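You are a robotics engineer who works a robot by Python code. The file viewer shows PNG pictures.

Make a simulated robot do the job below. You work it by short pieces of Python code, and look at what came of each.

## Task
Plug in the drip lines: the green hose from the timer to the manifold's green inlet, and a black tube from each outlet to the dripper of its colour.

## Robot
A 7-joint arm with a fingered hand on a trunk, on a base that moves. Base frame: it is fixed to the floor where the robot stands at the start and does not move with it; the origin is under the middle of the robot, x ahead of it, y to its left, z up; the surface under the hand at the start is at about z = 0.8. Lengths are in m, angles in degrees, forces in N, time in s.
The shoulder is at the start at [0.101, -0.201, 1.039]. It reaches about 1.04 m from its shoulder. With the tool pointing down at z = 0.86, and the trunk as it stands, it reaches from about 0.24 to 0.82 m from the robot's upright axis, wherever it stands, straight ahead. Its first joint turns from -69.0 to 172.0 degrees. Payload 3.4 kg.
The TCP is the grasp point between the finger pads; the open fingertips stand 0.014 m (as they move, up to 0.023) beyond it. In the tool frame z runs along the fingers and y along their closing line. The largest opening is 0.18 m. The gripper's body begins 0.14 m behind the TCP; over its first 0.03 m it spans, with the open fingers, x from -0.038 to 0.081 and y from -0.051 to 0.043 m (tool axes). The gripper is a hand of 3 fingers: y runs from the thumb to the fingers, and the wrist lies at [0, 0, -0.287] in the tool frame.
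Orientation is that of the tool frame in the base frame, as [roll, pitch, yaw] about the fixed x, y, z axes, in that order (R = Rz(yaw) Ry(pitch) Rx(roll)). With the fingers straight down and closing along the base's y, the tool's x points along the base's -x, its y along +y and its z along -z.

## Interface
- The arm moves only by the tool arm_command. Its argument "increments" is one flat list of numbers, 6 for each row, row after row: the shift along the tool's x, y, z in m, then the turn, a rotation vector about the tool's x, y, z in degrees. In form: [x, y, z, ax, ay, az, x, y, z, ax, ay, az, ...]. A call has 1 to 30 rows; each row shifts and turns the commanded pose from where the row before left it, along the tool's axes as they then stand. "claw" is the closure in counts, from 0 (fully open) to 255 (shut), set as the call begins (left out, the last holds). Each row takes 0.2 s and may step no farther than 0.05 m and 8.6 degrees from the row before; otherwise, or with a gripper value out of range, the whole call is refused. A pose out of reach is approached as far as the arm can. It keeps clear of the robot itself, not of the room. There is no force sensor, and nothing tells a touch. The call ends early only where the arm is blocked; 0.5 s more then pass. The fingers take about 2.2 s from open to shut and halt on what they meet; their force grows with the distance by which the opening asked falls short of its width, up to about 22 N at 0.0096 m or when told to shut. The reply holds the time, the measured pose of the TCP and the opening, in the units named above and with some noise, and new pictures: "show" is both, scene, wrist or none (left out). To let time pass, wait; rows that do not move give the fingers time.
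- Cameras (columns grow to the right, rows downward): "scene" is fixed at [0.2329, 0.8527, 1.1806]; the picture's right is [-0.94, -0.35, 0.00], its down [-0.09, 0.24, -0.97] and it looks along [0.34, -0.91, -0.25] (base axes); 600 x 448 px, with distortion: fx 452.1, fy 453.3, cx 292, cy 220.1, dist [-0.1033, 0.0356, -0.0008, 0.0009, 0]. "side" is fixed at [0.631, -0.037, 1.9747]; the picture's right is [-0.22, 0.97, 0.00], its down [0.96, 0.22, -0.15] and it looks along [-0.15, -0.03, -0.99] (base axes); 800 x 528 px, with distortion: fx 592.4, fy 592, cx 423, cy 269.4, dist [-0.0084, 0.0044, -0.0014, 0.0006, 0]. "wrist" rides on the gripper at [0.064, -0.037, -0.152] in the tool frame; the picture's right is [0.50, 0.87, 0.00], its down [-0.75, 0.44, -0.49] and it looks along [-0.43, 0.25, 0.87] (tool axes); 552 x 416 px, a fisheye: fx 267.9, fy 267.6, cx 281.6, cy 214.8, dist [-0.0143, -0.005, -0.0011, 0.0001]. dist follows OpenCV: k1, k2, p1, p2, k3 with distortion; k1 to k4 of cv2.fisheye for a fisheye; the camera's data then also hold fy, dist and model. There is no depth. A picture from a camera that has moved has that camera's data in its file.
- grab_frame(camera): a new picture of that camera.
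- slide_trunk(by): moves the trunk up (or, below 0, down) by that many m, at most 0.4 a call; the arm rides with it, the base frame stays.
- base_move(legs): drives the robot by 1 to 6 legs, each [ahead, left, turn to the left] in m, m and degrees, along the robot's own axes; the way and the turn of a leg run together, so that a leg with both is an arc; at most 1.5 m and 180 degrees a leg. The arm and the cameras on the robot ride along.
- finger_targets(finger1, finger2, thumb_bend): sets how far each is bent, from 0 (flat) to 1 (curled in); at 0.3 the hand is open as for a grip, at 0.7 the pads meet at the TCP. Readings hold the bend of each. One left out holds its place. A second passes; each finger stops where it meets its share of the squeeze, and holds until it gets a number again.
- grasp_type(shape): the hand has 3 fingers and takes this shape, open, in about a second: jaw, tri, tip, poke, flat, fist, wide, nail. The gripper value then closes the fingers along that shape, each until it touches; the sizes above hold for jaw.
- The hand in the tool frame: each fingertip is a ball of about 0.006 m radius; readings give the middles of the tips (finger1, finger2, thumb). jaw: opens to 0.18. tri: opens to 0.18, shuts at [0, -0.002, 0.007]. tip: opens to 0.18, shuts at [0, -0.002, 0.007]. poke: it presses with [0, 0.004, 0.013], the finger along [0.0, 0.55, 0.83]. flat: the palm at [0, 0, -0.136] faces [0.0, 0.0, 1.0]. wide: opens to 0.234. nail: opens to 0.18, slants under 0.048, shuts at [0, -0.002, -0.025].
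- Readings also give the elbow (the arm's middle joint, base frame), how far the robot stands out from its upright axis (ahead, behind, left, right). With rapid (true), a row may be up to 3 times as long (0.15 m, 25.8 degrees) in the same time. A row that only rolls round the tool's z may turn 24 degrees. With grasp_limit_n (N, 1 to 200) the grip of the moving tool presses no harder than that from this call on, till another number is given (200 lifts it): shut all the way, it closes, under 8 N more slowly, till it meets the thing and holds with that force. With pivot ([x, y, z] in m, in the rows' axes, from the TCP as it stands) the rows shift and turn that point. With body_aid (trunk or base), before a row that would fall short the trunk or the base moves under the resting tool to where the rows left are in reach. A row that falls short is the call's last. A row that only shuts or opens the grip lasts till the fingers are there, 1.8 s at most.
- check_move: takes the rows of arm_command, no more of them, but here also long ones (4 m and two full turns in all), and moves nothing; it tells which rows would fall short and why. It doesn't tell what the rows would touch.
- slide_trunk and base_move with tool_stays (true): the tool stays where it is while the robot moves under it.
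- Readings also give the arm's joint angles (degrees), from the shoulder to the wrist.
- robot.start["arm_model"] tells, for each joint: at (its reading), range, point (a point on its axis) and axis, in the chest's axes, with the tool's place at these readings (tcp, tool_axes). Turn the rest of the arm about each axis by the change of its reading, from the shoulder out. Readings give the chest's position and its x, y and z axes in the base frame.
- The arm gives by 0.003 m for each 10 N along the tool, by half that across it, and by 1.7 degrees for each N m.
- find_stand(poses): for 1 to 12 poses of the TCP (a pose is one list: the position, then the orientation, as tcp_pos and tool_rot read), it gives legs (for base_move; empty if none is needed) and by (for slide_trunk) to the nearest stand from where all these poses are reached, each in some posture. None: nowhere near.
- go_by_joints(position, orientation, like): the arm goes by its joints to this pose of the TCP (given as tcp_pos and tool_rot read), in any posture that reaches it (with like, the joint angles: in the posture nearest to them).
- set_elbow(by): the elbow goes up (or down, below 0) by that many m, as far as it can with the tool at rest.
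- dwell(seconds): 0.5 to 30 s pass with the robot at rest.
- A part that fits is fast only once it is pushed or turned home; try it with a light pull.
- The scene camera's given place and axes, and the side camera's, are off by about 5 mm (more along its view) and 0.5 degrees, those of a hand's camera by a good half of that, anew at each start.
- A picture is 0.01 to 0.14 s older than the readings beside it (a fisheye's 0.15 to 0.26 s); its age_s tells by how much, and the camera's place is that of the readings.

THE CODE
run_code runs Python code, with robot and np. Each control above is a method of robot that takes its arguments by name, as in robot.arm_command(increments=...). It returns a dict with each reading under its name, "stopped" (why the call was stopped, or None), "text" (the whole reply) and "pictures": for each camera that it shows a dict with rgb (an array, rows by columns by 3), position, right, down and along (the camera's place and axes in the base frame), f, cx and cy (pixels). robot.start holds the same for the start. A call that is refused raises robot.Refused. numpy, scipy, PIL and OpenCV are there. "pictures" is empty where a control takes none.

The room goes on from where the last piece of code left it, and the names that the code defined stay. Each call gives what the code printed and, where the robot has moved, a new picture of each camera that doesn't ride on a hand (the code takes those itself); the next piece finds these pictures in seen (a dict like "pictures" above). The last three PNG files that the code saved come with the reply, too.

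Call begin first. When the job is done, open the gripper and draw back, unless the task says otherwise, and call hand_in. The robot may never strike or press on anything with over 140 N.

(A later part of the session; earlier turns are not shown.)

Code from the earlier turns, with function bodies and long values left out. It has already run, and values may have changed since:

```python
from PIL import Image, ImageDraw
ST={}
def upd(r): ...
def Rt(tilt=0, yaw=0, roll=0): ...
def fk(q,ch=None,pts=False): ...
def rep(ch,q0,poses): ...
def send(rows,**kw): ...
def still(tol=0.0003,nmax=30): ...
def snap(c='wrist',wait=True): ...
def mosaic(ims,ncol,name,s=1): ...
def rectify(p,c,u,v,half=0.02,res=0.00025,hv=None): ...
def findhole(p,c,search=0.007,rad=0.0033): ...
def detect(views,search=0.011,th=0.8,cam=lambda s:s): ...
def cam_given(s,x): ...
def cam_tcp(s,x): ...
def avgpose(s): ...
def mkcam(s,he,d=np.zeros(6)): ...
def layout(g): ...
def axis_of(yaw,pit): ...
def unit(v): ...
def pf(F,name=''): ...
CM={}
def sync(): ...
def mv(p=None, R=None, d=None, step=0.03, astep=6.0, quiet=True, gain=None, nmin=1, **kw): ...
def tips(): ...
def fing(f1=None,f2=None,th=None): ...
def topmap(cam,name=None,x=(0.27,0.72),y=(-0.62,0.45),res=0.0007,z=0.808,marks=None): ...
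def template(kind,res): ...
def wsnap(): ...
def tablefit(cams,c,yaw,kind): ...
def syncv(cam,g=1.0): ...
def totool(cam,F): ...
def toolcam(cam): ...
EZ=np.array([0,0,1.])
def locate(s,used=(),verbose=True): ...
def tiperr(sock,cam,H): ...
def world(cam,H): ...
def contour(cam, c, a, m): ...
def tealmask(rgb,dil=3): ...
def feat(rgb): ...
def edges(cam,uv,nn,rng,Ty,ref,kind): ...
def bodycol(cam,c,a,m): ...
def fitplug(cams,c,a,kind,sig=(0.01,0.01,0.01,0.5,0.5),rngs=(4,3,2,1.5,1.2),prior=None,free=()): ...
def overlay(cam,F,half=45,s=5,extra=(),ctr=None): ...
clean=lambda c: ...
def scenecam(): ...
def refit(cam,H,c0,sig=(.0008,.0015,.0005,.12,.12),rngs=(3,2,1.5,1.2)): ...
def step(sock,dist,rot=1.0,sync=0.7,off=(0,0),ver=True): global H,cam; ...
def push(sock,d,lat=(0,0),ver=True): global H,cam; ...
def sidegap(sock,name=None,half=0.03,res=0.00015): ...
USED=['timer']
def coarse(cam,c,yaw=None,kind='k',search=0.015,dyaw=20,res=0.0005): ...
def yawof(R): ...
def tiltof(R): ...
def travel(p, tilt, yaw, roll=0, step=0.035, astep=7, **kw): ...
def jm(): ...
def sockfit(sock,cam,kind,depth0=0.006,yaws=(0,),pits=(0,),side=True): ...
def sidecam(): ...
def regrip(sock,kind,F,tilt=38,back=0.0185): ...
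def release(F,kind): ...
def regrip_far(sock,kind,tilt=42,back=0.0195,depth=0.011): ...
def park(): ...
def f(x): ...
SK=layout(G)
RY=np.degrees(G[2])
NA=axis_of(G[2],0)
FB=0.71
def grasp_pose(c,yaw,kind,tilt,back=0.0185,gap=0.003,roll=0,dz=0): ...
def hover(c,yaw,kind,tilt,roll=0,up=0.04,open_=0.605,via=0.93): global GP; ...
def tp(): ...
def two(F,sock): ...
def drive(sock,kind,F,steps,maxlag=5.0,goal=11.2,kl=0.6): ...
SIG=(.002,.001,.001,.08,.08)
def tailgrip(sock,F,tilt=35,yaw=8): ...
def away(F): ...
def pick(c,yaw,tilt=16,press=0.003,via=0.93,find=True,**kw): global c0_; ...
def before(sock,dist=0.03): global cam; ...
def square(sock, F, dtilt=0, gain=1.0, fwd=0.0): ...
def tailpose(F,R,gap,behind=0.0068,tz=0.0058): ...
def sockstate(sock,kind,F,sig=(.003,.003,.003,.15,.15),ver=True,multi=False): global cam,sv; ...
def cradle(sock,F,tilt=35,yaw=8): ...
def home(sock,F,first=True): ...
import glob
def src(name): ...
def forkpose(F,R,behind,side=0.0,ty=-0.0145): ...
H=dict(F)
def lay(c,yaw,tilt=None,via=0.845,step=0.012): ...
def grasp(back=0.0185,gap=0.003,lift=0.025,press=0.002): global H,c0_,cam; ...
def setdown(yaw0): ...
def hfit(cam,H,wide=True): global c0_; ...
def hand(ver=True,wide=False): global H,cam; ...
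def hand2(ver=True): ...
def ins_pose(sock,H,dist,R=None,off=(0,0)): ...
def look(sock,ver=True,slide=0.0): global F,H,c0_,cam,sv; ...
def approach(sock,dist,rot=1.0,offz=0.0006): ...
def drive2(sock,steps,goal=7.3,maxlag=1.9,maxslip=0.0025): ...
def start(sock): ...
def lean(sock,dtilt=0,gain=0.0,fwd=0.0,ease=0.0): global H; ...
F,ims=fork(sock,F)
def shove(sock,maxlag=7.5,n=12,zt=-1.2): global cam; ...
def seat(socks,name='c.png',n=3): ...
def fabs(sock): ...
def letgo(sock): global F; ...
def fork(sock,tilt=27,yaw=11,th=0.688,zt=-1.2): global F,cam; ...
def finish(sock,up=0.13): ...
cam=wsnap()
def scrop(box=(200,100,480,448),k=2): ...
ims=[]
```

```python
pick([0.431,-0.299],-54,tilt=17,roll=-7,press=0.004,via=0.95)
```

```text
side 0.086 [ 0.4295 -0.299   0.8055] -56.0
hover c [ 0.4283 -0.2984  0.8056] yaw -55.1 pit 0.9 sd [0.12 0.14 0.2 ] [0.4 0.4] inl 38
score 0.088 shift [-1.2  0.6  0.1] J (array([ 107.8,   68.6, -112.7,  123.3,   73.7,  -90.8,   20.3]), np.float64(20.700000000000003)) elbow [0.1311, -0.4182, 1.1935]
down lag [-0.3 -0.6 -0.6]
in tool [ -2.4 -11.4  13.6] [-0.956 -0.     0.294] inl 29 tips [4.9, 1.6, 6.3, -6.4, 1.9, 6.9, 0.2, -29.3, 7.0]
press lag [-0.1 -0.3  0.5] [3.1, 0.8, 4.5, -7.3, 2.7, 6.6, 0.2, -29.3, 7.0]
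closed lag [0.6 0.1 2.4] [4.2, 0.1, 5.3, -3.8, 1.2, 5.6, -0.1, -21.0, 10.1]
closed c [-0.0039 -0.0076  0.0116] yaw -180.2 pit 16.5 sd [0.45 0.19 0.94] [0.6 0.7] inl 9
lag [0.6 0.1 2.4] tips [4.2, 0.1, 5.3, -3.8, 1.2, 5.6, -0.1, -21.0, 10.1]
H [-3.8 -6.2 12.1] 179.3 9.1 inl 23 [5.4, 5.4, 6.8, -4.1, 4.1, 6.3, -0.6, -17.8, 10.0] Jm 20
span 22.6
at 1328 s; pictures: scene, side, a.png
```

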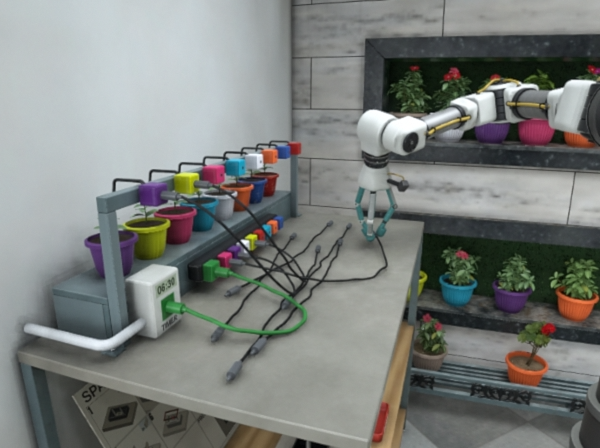

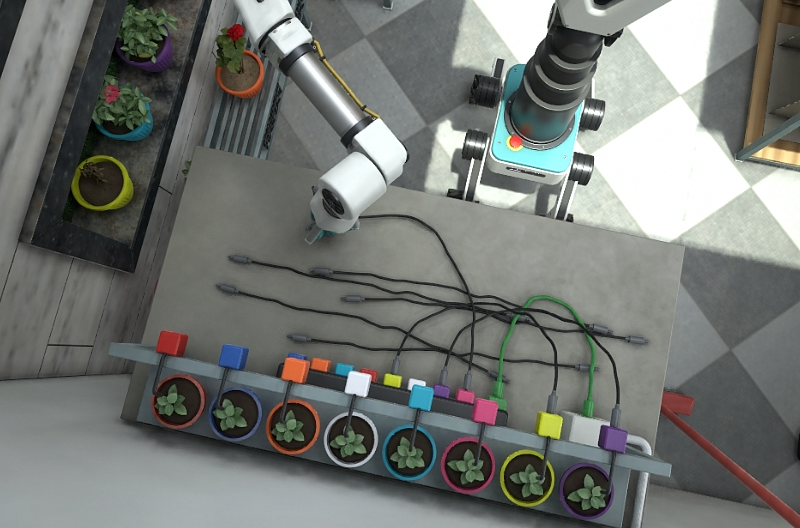

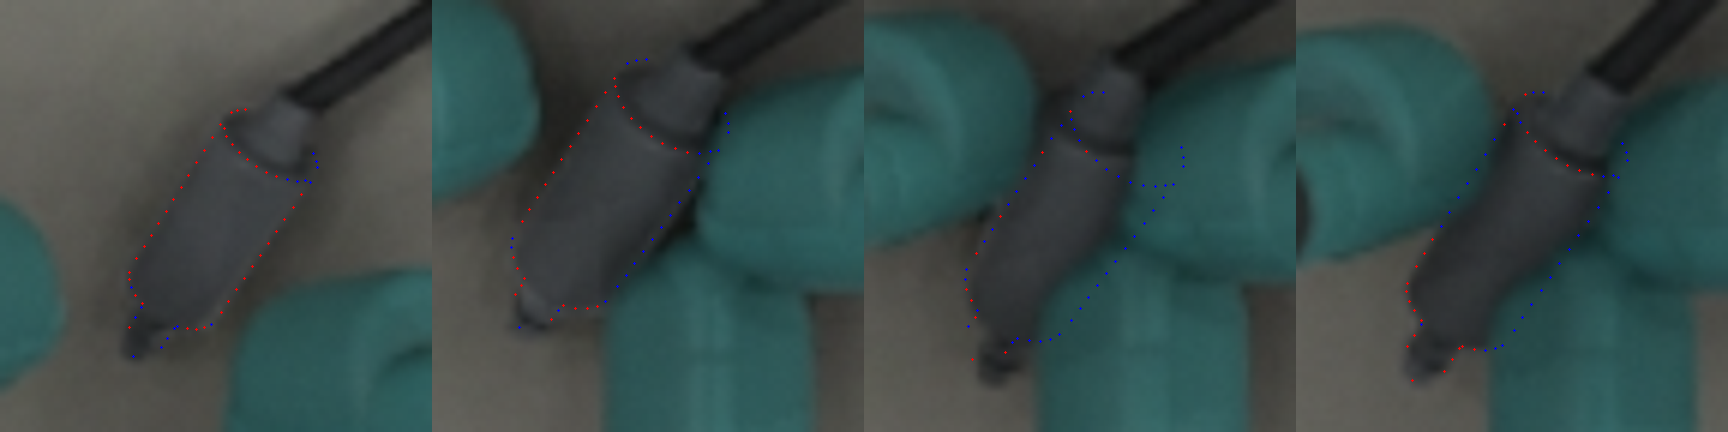

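```python
sock='d_pink'
travel([0.47,-0.22,0.95],10,-45,step=0.015); i1=hand()
travel([0.52,-0.05,1.04],10,-25,step=0.015); i2=hand()
travel([0.57,0.10,1.06],10,-15,step=0.015); i3=hand()
travel([0.59,0.08,1.05],10,0,step=0.015); i4=hand()
mosaic([i1,i2,i3,i4],4,'a.png')
```

```text
H [-3.9 -6.5 11.7] 178.4 5.7 inl 21 [5.4, 5.4, 6.8, -4.1, 4.1, 6.3, -0.6, -17.8, 10.0] Jm 24
H [-5.6 -7.6 11.6] 186.5 -3.3 inl 21 [0.6, 2.7, 5.0, -8.8, -0.2, 4.5, -0.1, -20.4, 10.1] Jm 22
H [-4.6 -7.4 11.8] 184.7 -4.3 inl 0 [6.4, 2.5, 6.1, -3.8, 1.9, 5.6, -0.2, -9.1, 7.4] Jm 22
H [-4.6 -7.  11.8] 182.7 -4.5 inl 0 [6.4, 2.5, 6.1, -3.8, 1.9, 5.6, -0.2, -9.1, 7.4] Jm 24
at 1347 s; pictures: scene, side, a.png
```

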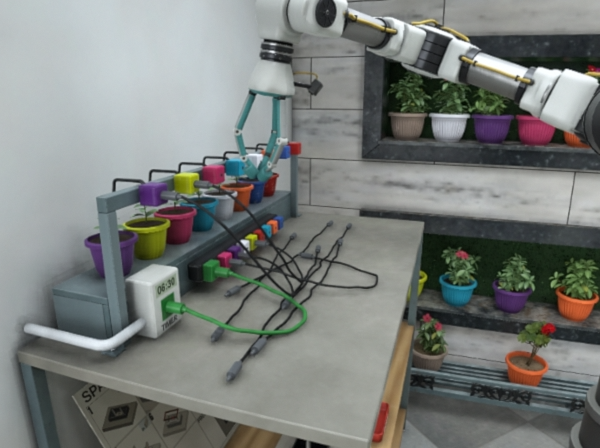

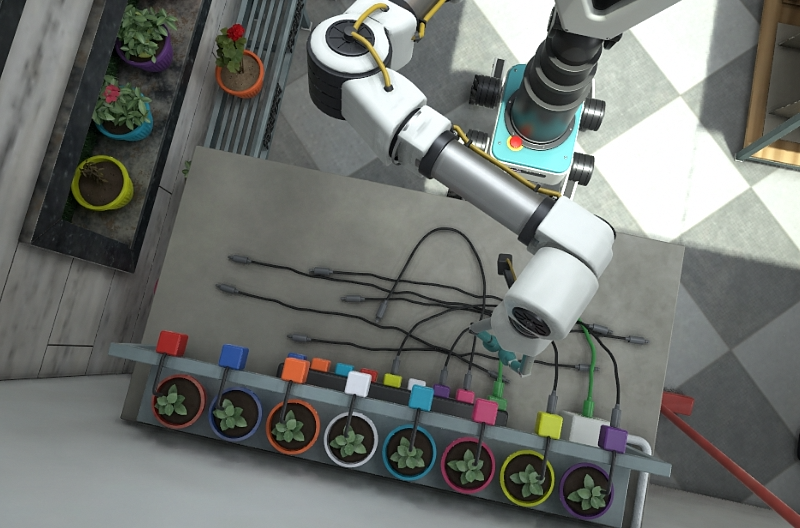

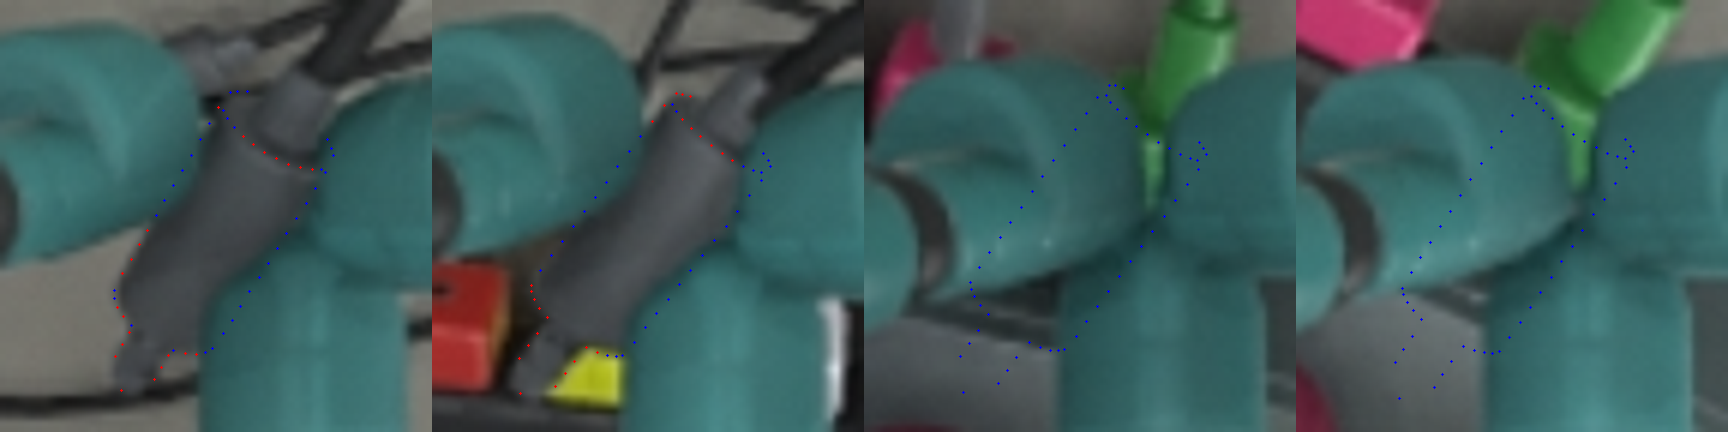

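```python
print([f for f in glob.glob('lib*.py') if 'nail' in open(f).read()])
travel([0.42,0.10,1.06],0,0); travel([0.40,0.30,1.0],0,0); seat(['m_pink']); topmap(sidecam(),'b.png')
upd(robot.grasp_type(shape='nail')); print(tp(),ST['r']['bend'])
ims=[]
for cl in [170,190,205,220,235,255]:
    r=robot.arm_command(increments=[0]*6,claw=cl); upd(r); print(cl,r.get('opening'),tp(),ST['r']['bend'])
    if cl in (190,220,255): ims.append(scrop((300,90,480,290),3))
print(r['text'][:600]); mosaic(ims,3,'a.png',1)
```

```text
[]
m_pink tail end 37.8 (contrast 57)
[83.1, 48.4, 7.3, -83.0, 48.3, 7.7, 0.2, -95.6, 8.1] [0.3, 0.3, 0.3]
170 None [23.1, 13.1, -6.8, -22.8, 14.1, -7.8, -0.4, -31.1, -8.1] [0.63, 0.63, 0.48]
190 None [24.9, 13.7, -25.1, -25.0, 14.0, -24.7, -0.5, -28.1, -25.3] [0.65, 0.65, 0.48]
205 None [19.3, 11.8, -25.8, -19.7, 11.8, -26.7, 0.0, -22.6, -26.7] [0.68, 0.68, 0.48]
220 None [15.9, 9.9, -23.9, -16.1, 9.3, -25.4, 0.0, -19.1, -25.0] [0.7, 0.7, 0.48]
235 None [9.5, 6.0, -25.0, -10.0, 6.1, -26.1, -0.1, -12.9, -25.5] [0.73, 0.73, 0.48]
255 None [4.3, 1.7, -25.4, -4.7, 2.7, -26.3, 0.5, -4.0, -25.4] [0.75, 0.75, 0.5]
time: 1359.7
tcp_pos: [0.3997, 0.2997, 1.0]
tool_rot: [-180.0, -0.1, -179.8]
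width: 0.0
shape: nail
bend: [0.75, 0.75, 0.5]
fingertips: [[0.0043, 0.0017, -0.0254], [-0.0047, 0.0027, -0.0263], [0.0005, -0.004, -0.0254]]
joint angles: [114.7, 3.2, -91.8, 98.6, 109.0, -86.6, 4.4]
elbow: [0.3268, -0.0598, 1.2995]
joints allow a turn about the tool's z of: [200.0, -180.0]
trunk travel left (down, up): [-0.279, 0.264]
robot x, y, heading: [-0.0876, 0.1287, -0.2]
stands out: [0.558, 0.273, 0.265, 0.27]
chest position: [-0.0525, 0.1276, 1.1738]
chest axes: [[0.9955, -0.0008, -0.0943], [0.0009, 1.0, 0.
at 1360 s; pictures: scene, side, c.png, b.png, a.png
```

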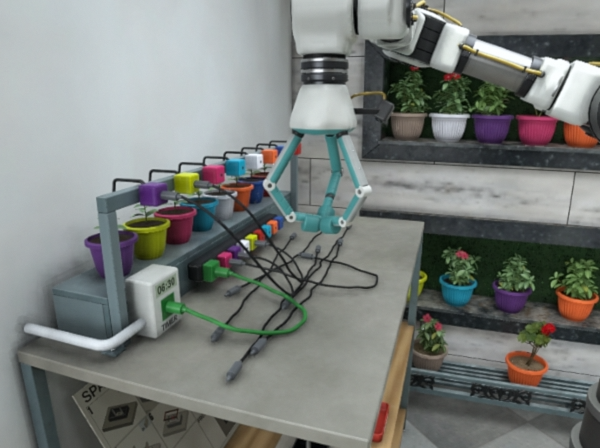

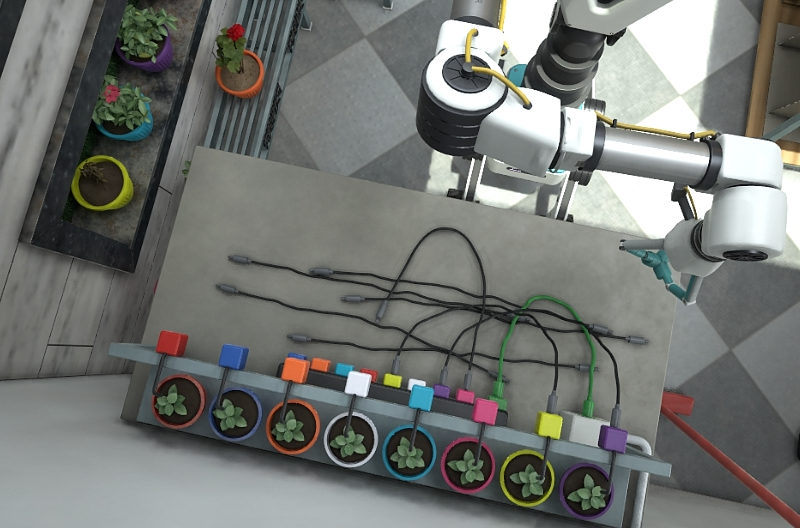

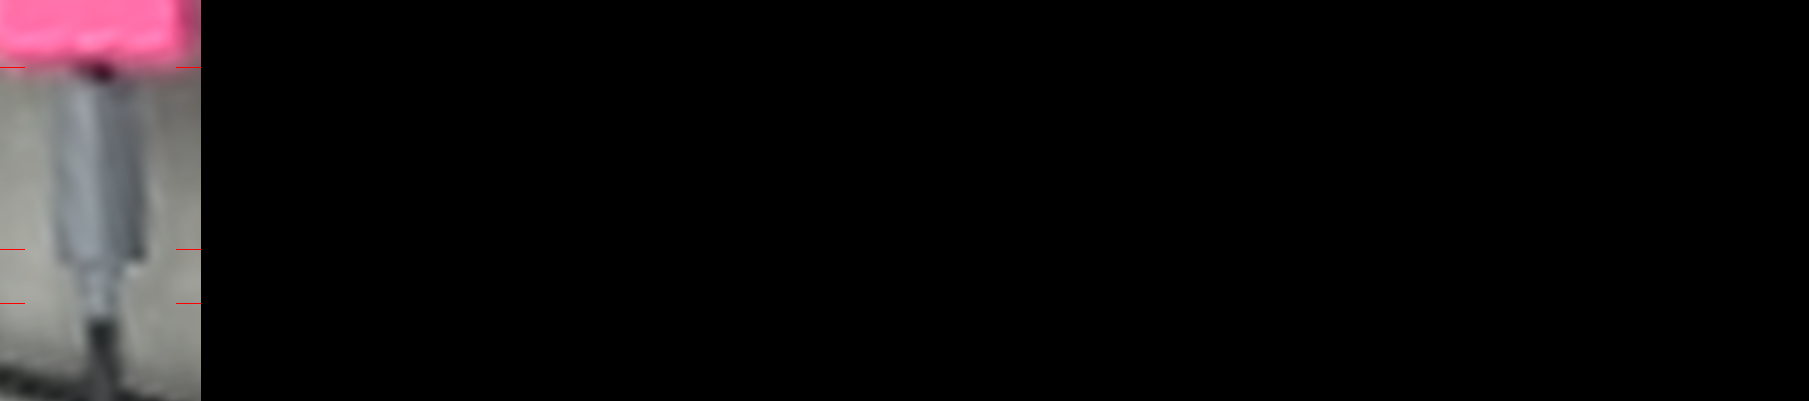

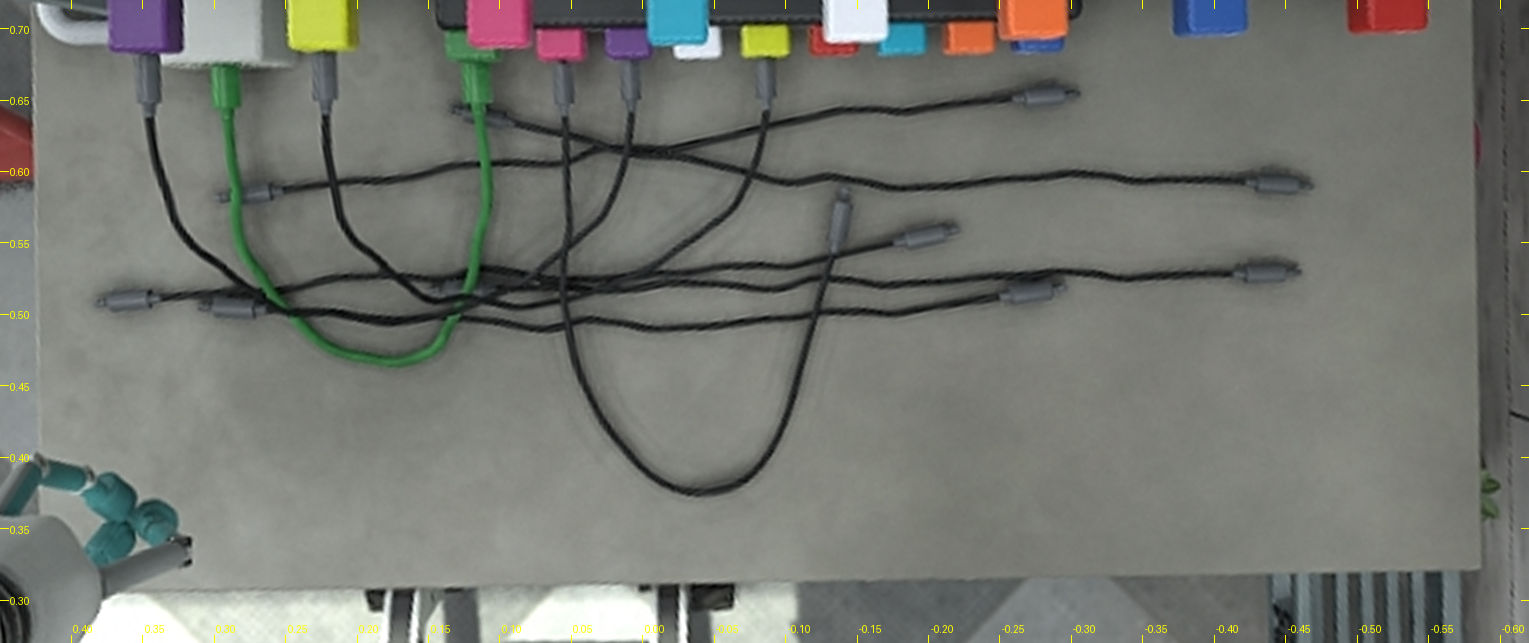

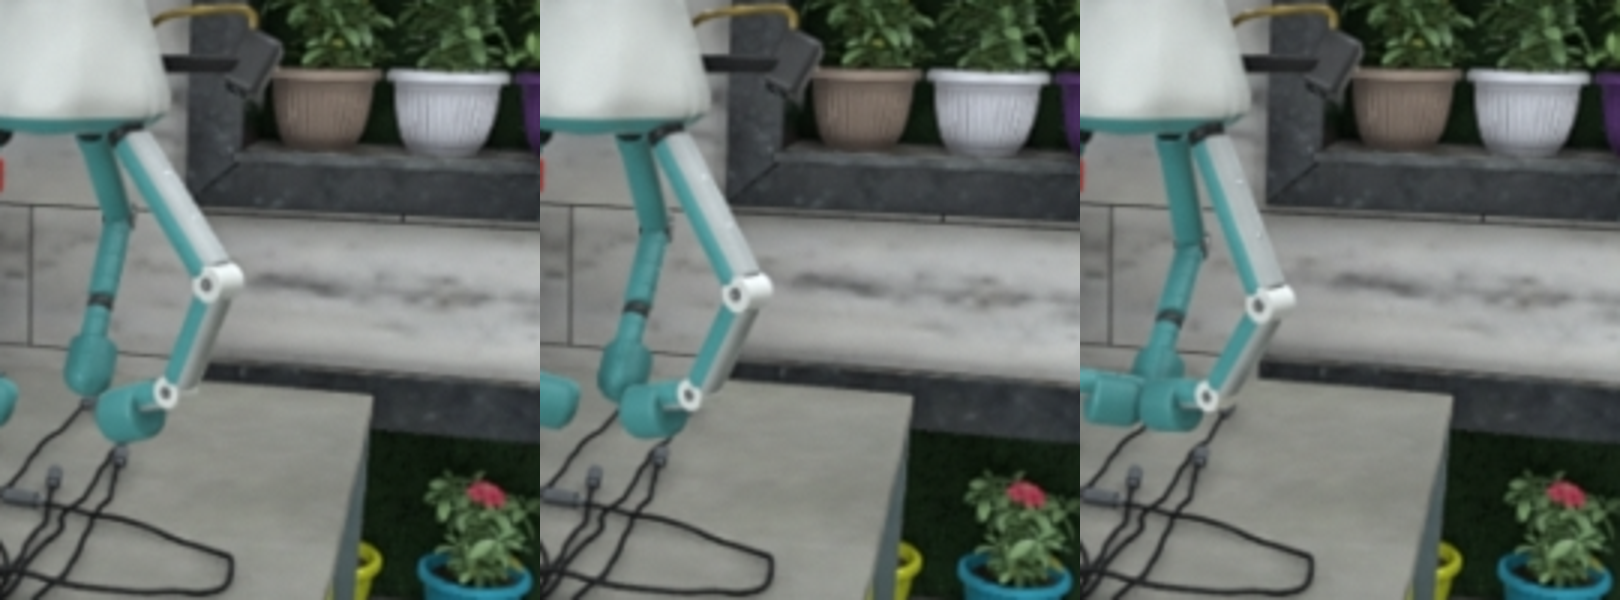

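```python
upd(robot.grasp_type(shape='jaw')); fing(FB,FB,0.615); print(tp())
open('lib24.py','w').write('''
def repush(sock,dep=0.0098,via=None):
    global F,cam
    F=dict(kind='k',c=SK[sock]+NA*(dep-0.0257),a=NA.copy()); R=Rt(27,RY+11); p=forkpose(F,R,0.009,0.005)
    fing(FB,FB,0.615); q=p+[-0.03,0,0.06]
    if via: travel(via,27,RY+11)
    travel(q,27,RY+11); cam=locate(snap(),USED+[sock],verbose=False); syncv(cam); mv(p+[-0.004,0,0.02],R,step=0.012,gain=0)
    F=sockstate(sock,'k',F,sig=SIG,multi=True); syncv(cam); F['c']=SK[sock]+NA*(dep-0.0257); F['a']=NA.copy()
    ims=fork(sock); return ims
''')
exec(compile(open('lib24.py').read(),'lib24.py','exec'))
sock='m_pink'; travel([0.42,0.10,1.02],10,5)
ims=repush(sock,via=[0.52,0.04,0.97]); mosaic(ims,2,'a.png')
```

```text
[18.1, 10.8, 12.3, -17.5, 11.1, 11.7, 0.9, -38.1, 11.7]
tip [ 9.8 -0.2  0.8] ang [-0.6  1.8] inl 28 lag [-0.7  0.3 -0.8] n 2 fing [[-35, 12, 18], [-27, 13, 22], [-25, -16, 19]]
tip [10.   0.4  0.6] ang [0.6 1.6] inl 29 lag [ 0.2  0.8 -0.1] n 2 fing [[-39, 17, -6], [-24, 14, 2], [-21, -15, -1]]
fork middle [-41.7  -1.9  -0.2] half 5.5 lag [-0.7 -0.7  1. ]
fork middle [-37.4   1.    0.5] half 7.5 lag [-0.9 -0.5  0.6]
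at 1388 s; pictures: scene, side, a.png
```

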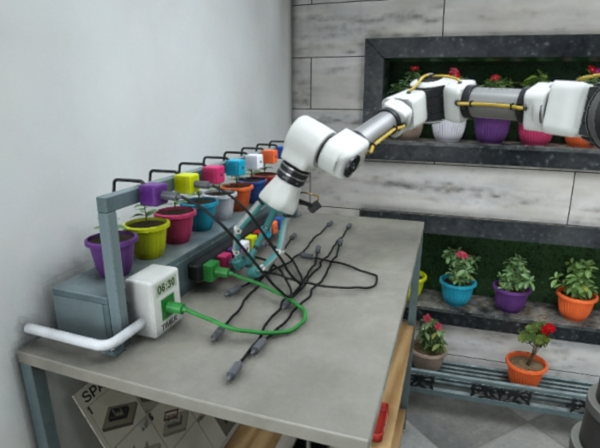

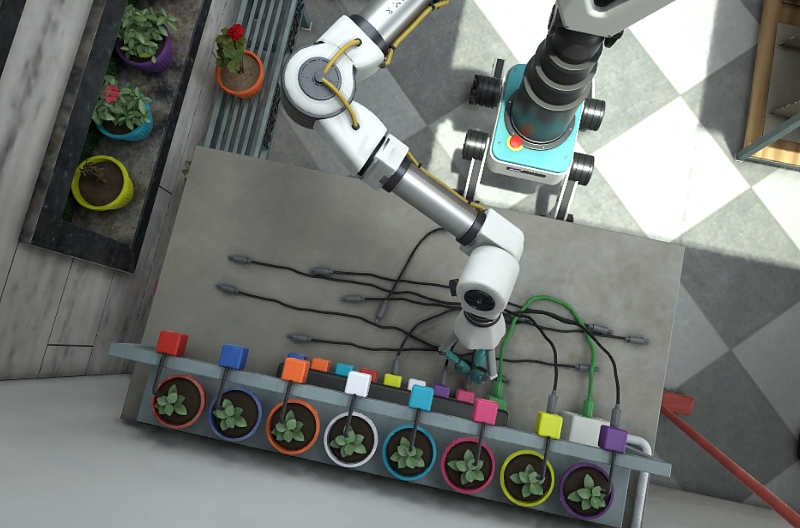

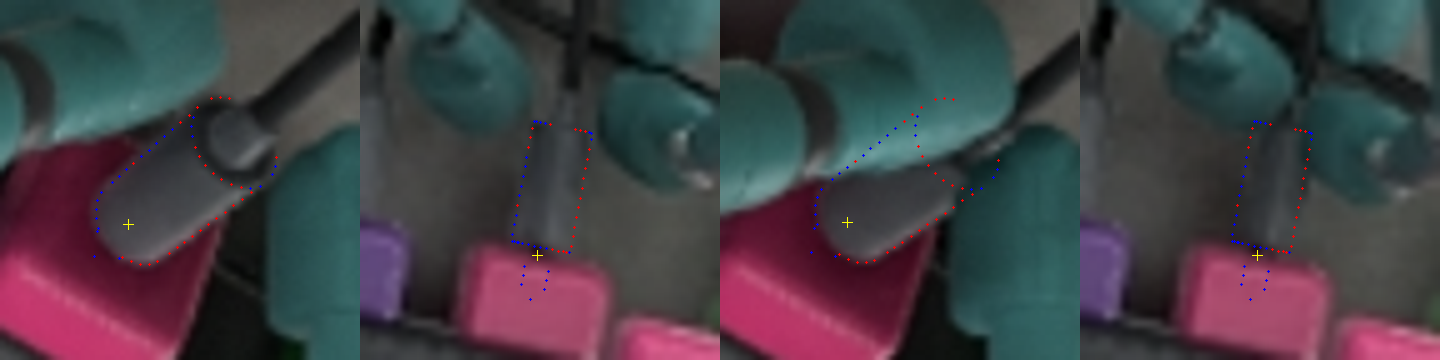

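```python
mv(d=-EZ*0.001,nmin=2,gain=0); shove(sock,n=8); finish(sock)
```

```text
fork [-36.9   2.2  -0.3] half 7.6 front -34.9 thumb -38.8 lag [-1.2  0.   2.4] n 2
fork [-35.8   1.8  -0.8] half 7.7 front -34.0 thumb -37.7 lag [-2.   0.1  1.8] n 2
fork [-34.5  -1.2  -3.5] half 7.3 front -35.3 thumb -33.7 lag [-1.8  0.6  2.2] n 2
fork [-34.9  -1.8  -2.2] half 7.0 front -36.4 thumb -33.4 lag [-3.6 -0.1  1.9] n 2
fork [-34.6   2.5  -2.6] half 7.0 front -35.3 thumb -33.9 lag [-4.2 -1.2  1.1] n 2
fork [-33.7   2.6  -2.5] half 7.1 front -34.4 thumb -33.0 lag [-5.3 -0.5  0.6] n 2
fork [-32.6  -1.2  -1.7] half 8.1 front -34.7 thumb -30.6 lag [-7.1  1.1  0.8] n 2
m_pink tail end 45.9 (contrast 25)
at 1408 s; pictures: scene, side, b.png, a.png, c.png
```

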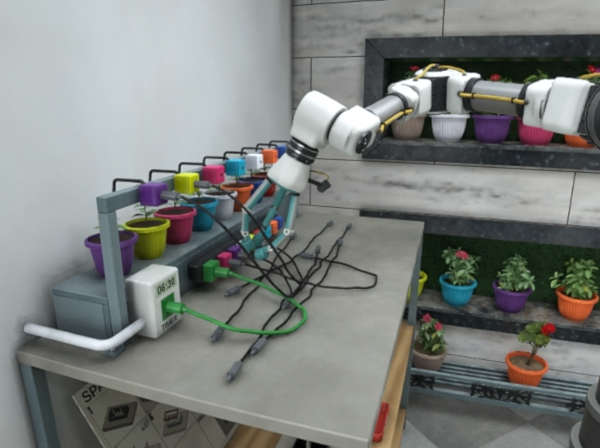

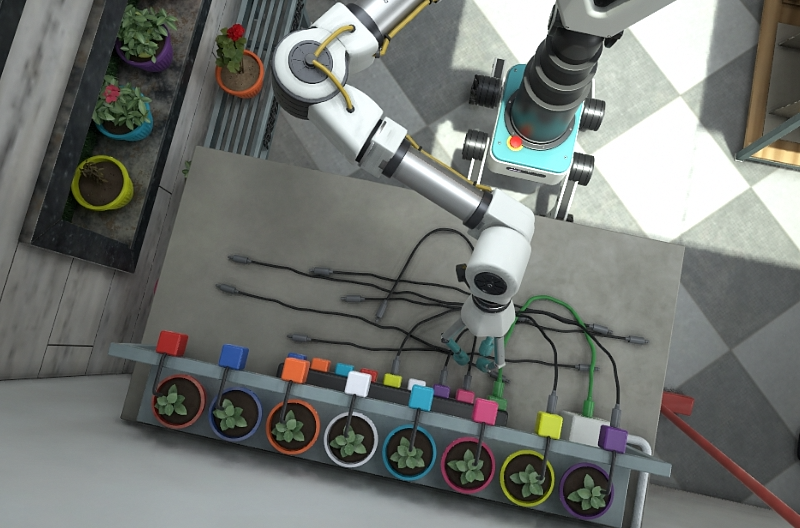

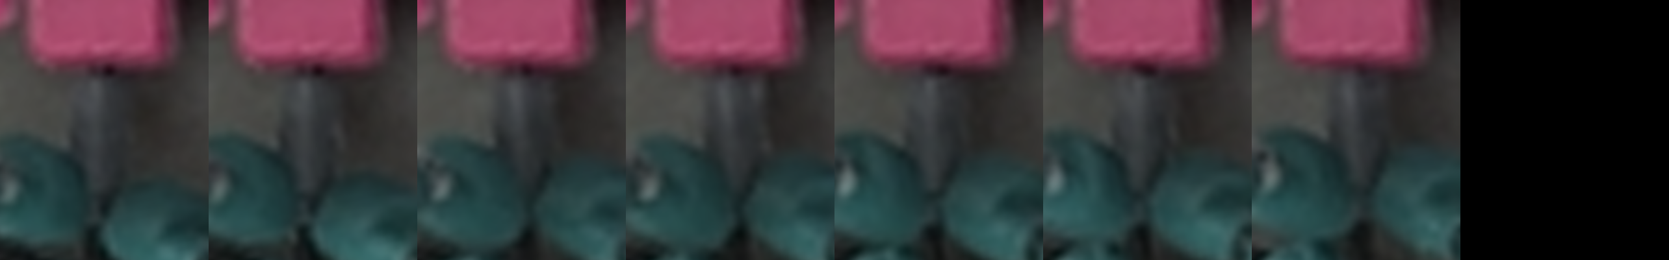

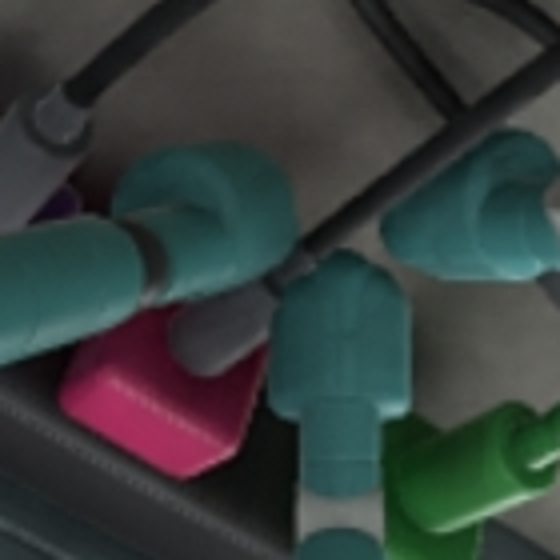

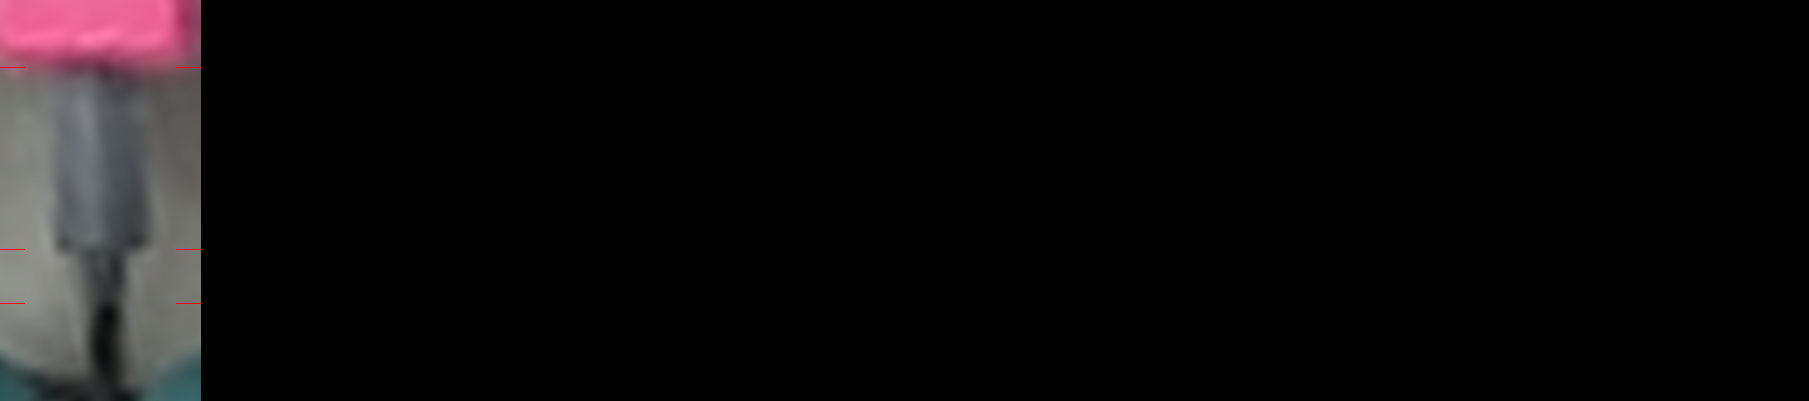

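```python
travel([0.56,0.0,0.96],15,0); seat(['m_pink'])
pick([0.565,-0.138],-7,tilt=6,roll=-8,press=0.003,via=0.94)
```

```text
m_pink tail end 35.8 (contrast 42)
side 0.078 [ 0.565  -0.1375  0.8055] -9.0
hover c [ 0.5645 -0.1389  0.8055] yaw -10.8 pit 0.3 sd [0.13 0.07 0.2 ] [0.3 0.5] inl 40
score 0.081 shift [-0.5 -1.4  0. ] J (array([ 105.8,   43. , -110.1,  101.9,   85.9,  -80.9,  -22.9]), np.float64(34.099999999999994)) elbow [0.2602, -0.3132, 1.2178]
down lag [ 0.6  0.8 -0.5]
in tool [ -5.2 -11.3  12.7] [-0.996  0.014  0.085] inl 25 tips [4.6, 3.6, 6.3, -4.5, 1.0, 6.3, -0.3, -30.1, 6.5]
press lag [0.4 0.1 0.8] [4.3, 2.3, 5.6, -4.9, 1.7, 5.2, -0.3, -30.1, 6.5]
closed lag [ 0.8 -0.1  2.2] [2.8, 3.9, 5.8, -6.0, 4.3, 6.9, -0.6, -18.7, 10.3]
closed c [-0.006  -0.0079  0.0105] yaw 177.2 pit 0.6 sd [0.42 0.18 0.84] [0.6 0.8] inl 21
lag [ 0.8 -0.1  2.2] tips [2.8, 3.9, 5.8, -6.0, 4.3, 6.9, -0.6, -18.7, 10.3]
H [-5.9 -8.  10.5] 180.2 2.7 inl 17 [2.8, 3.9, 5.8, -6.0, 4.3, 6.9, -0.6, -18.7, 10.3] Jm 35
span 22.8
at 1432 s; pictures: scene, side, c.png, a.png
```

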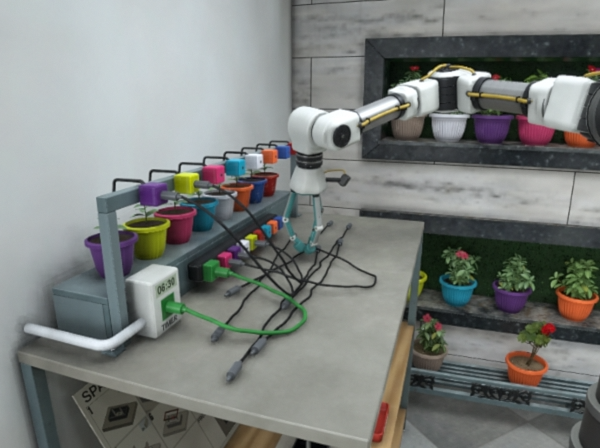

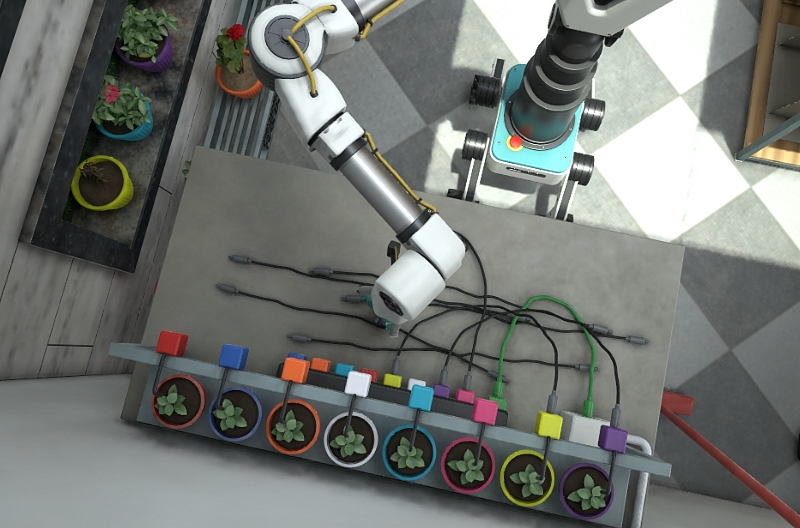

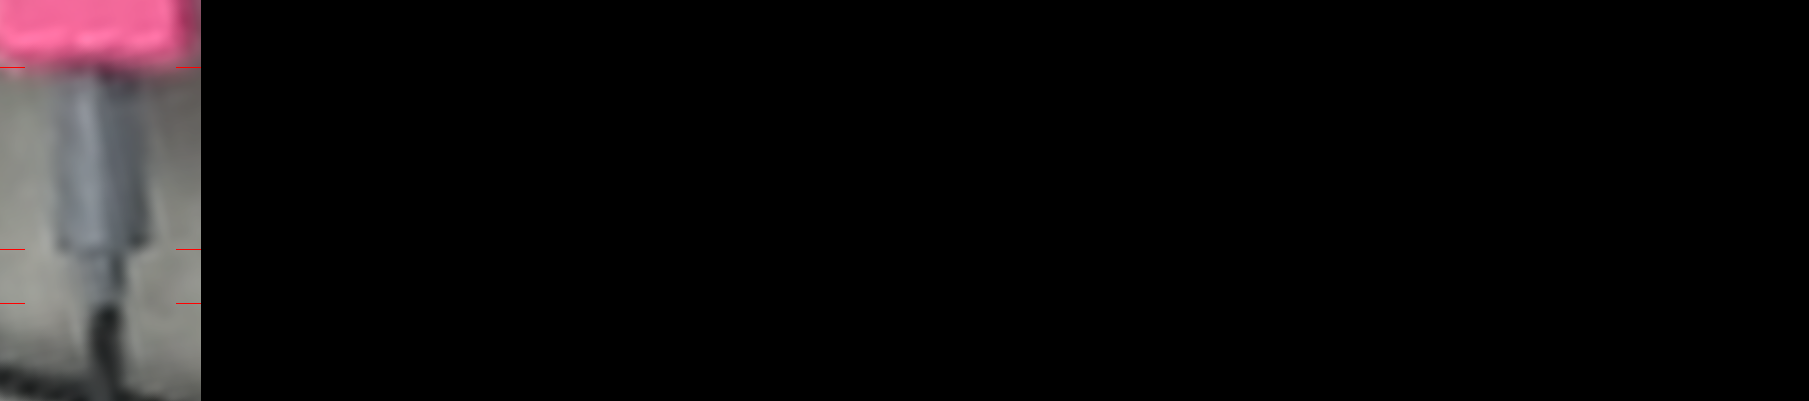

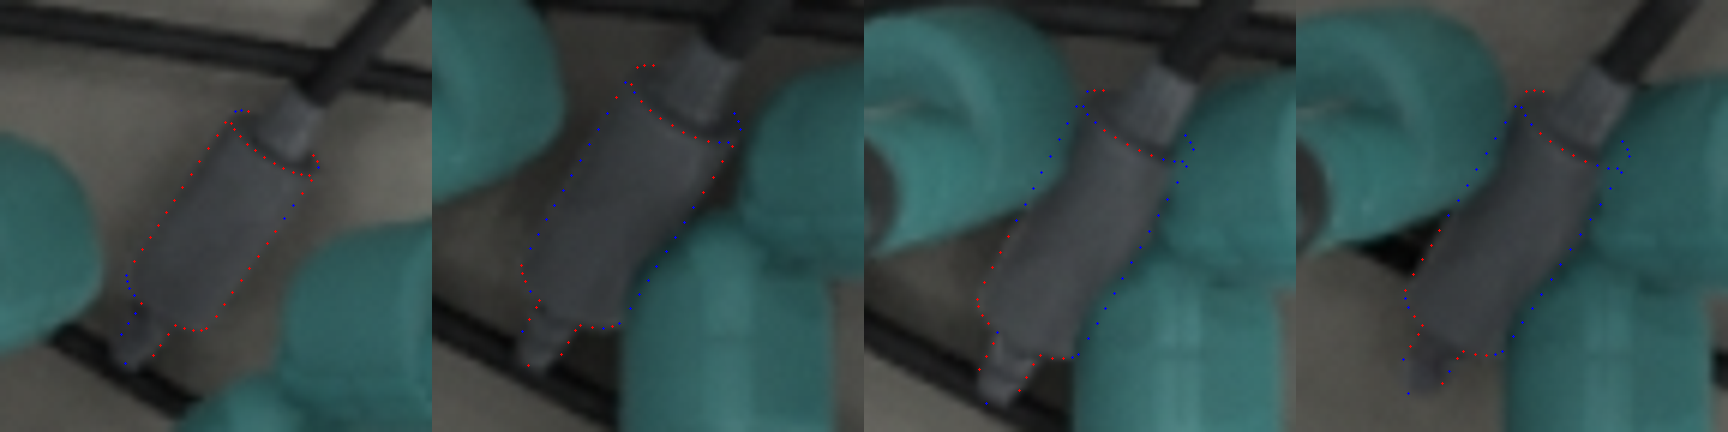

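```python
def carry(pts,step=0.015,minpit=-7):
    ims=[]
    for p,t,y in pts:
        travel(p,t,y,step=step); ims.append(hand()); s=tips(); span=((s[0,1]+s[1,1])/2-s[2,1])*1000
        if H['pit']<minpit or span<20 or H['inl']<10: print('grip is going, span %.1f'%span); break
    mosaic(ims,4,'a.png'); return H['pit']>=minpit and span>=20
sock='d_pink'
carry([([0.565,-0.13,0.92],6,-10),([0.57,-0.08,1.0],6,-8),([0.58,0.0,1.04],6,-4),([0.59,0.075,1.05],6,0)])
```

```text
H [-5.9 -7.7 10.1] 179.8 1.6 inl 20 [2.8, 3.9, 5.8, -6.0, 4.3, 6.9, -0.6, -18.7, 10.3] Jm 33
H [-5.9 -7.6 10.1] 180.0 1.7 inl 20 [2.8, 3.9, 5.8, -6.0, 4.3, 6.9, -0.6, -18.7, 10.3] Jm 27
H [-5.8 -7.8  9.9] 179.9 1.4 inl 22 [2.8, 3.9, 5.8, -6.0, 4.3, 6.9, -0.6, -18.7, 10.3] Jm 24
H [-5.7 -7.7 10.2] 181.5 3.2 inl 20 [2.8, 3.9, 5.8, -6.0, 4.3, 6.9, -0.6, -18.7, 10.3] Jm 23
at 1444 s; pictures: scene, side, a.png
```

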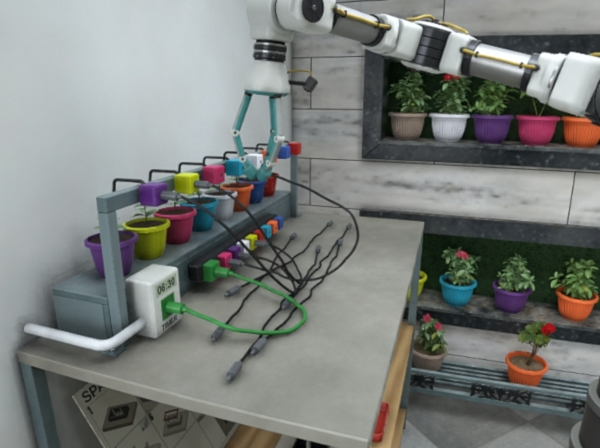

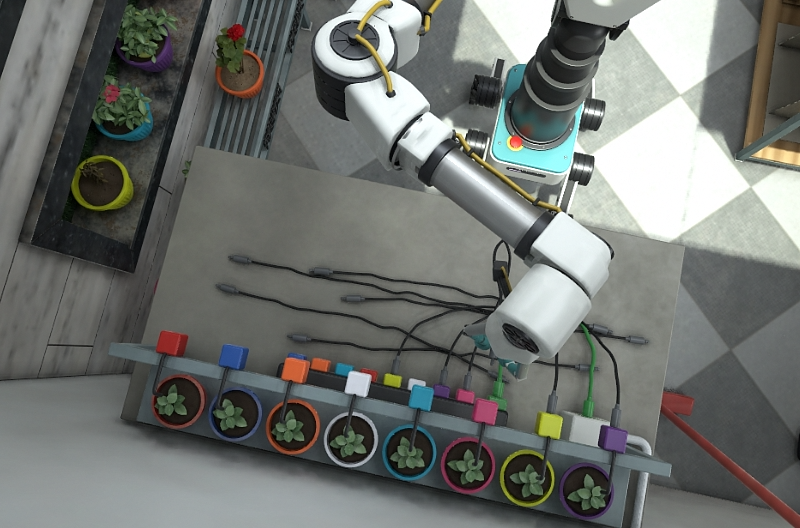

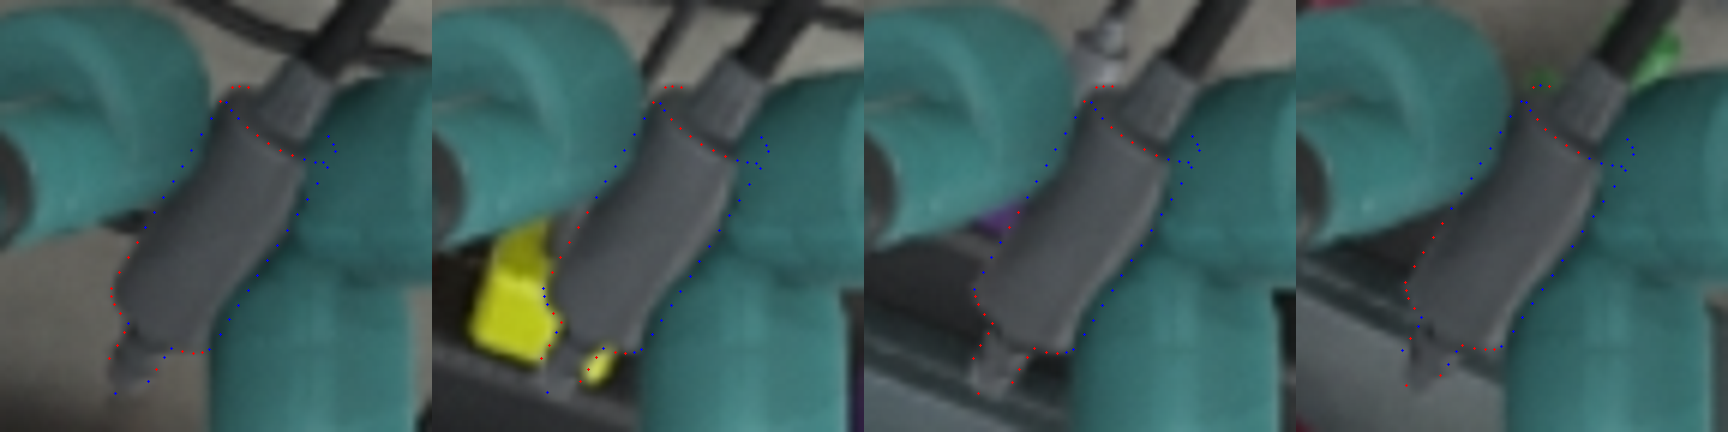

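```python
MINT=4
before(sock); start(sock)
```

```text
H [-5.7 -7.5 10.2] 182.9 3.8 inl 22 [2.8, 3.9, 5.8, -6.0, 4.3, 6.9, -0.6, -18.7, 10.3] Jm 23
H [-5.8 -7.6  9.8] 183.4 1.8 inl 20 [2.8, 3.9, 5.8, -6.0, 4.3, 6.9, -0.6, -18.7, 10.3] Jm 21
before (array([-28.9958,  -0.4772,  -0.0205]), array([-0.4893,  2.1453])) 3
H [-5.6 -7.5 10.1] 180.5 3.2 inl 20 tip [-12.6   1.6   0.4] ang [2.8 0.7] lag [-0.4  0.3  0.8] n 2 tilt 4
H [-5.6 -7.7 10.4] 179.2 3.2 inl 19 tip [-4.6  0.2 -0. ] ang [2.8 1. ] lag [ 0.3 -0.3 -0.5] n 2 tilt 4
H [-5.9 -7.6  9.9] 179.5 0.6 inl 19 tip [-1.9  0.2  2.5] ang [2.4 3.6] lag [0.8 0.4 0.2] n 2 tilt 4
corr [ 0.2 -0.1 -1.8]
H [-5.8 -7.7  9.7] 179.1 0.6 inl 22 tip [-3.5 -0.1  0.7] ang [2.8 3.7] lag [-0.3 -0.2 -0.2] n 2 tilt 4
H [-5.7 -7.5  9.7] 180.2 1.1 inl 21 tip [ 0.9 -0.1  0.9] ang [1.7 3.2] lag [-0.1  0.2  0.6] n 2 tilt 4
H [-5.5 -7.5  9.7] 180.7 -0.6 inl 20 tip [ 2.4 -0.8  1.2] ang [1.2 4.9] lag [-0.3 -0.3  0.1] n 2 tilt 4
H [-5.6 -7.7  9.9] 180.0 -1.8 inl 20 tip [ 3.4 -0.5  1.5] ang [1.9 6.1] lag [-1.3 -0.1  0.1] n 2 tilt 4
H [-5.4 -7.7 10.1] 181.6 -2.2 inl 19 tip [ 5.5 -0.8  1.2] ang [0.3 6.4] lag [-1.1  0.4 -0.2] n 2 tilt 4
H [-4.9 -7.7 10.3] 181.6 -2.4 inl 21 tip [ 5.8 -0.7  1. ] ang [0.3 6.5] lag [-2.3  0.3 -0.1] n 2 tilt 4
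at 1462 s; pictures: scene, side, a.png, b.png
```

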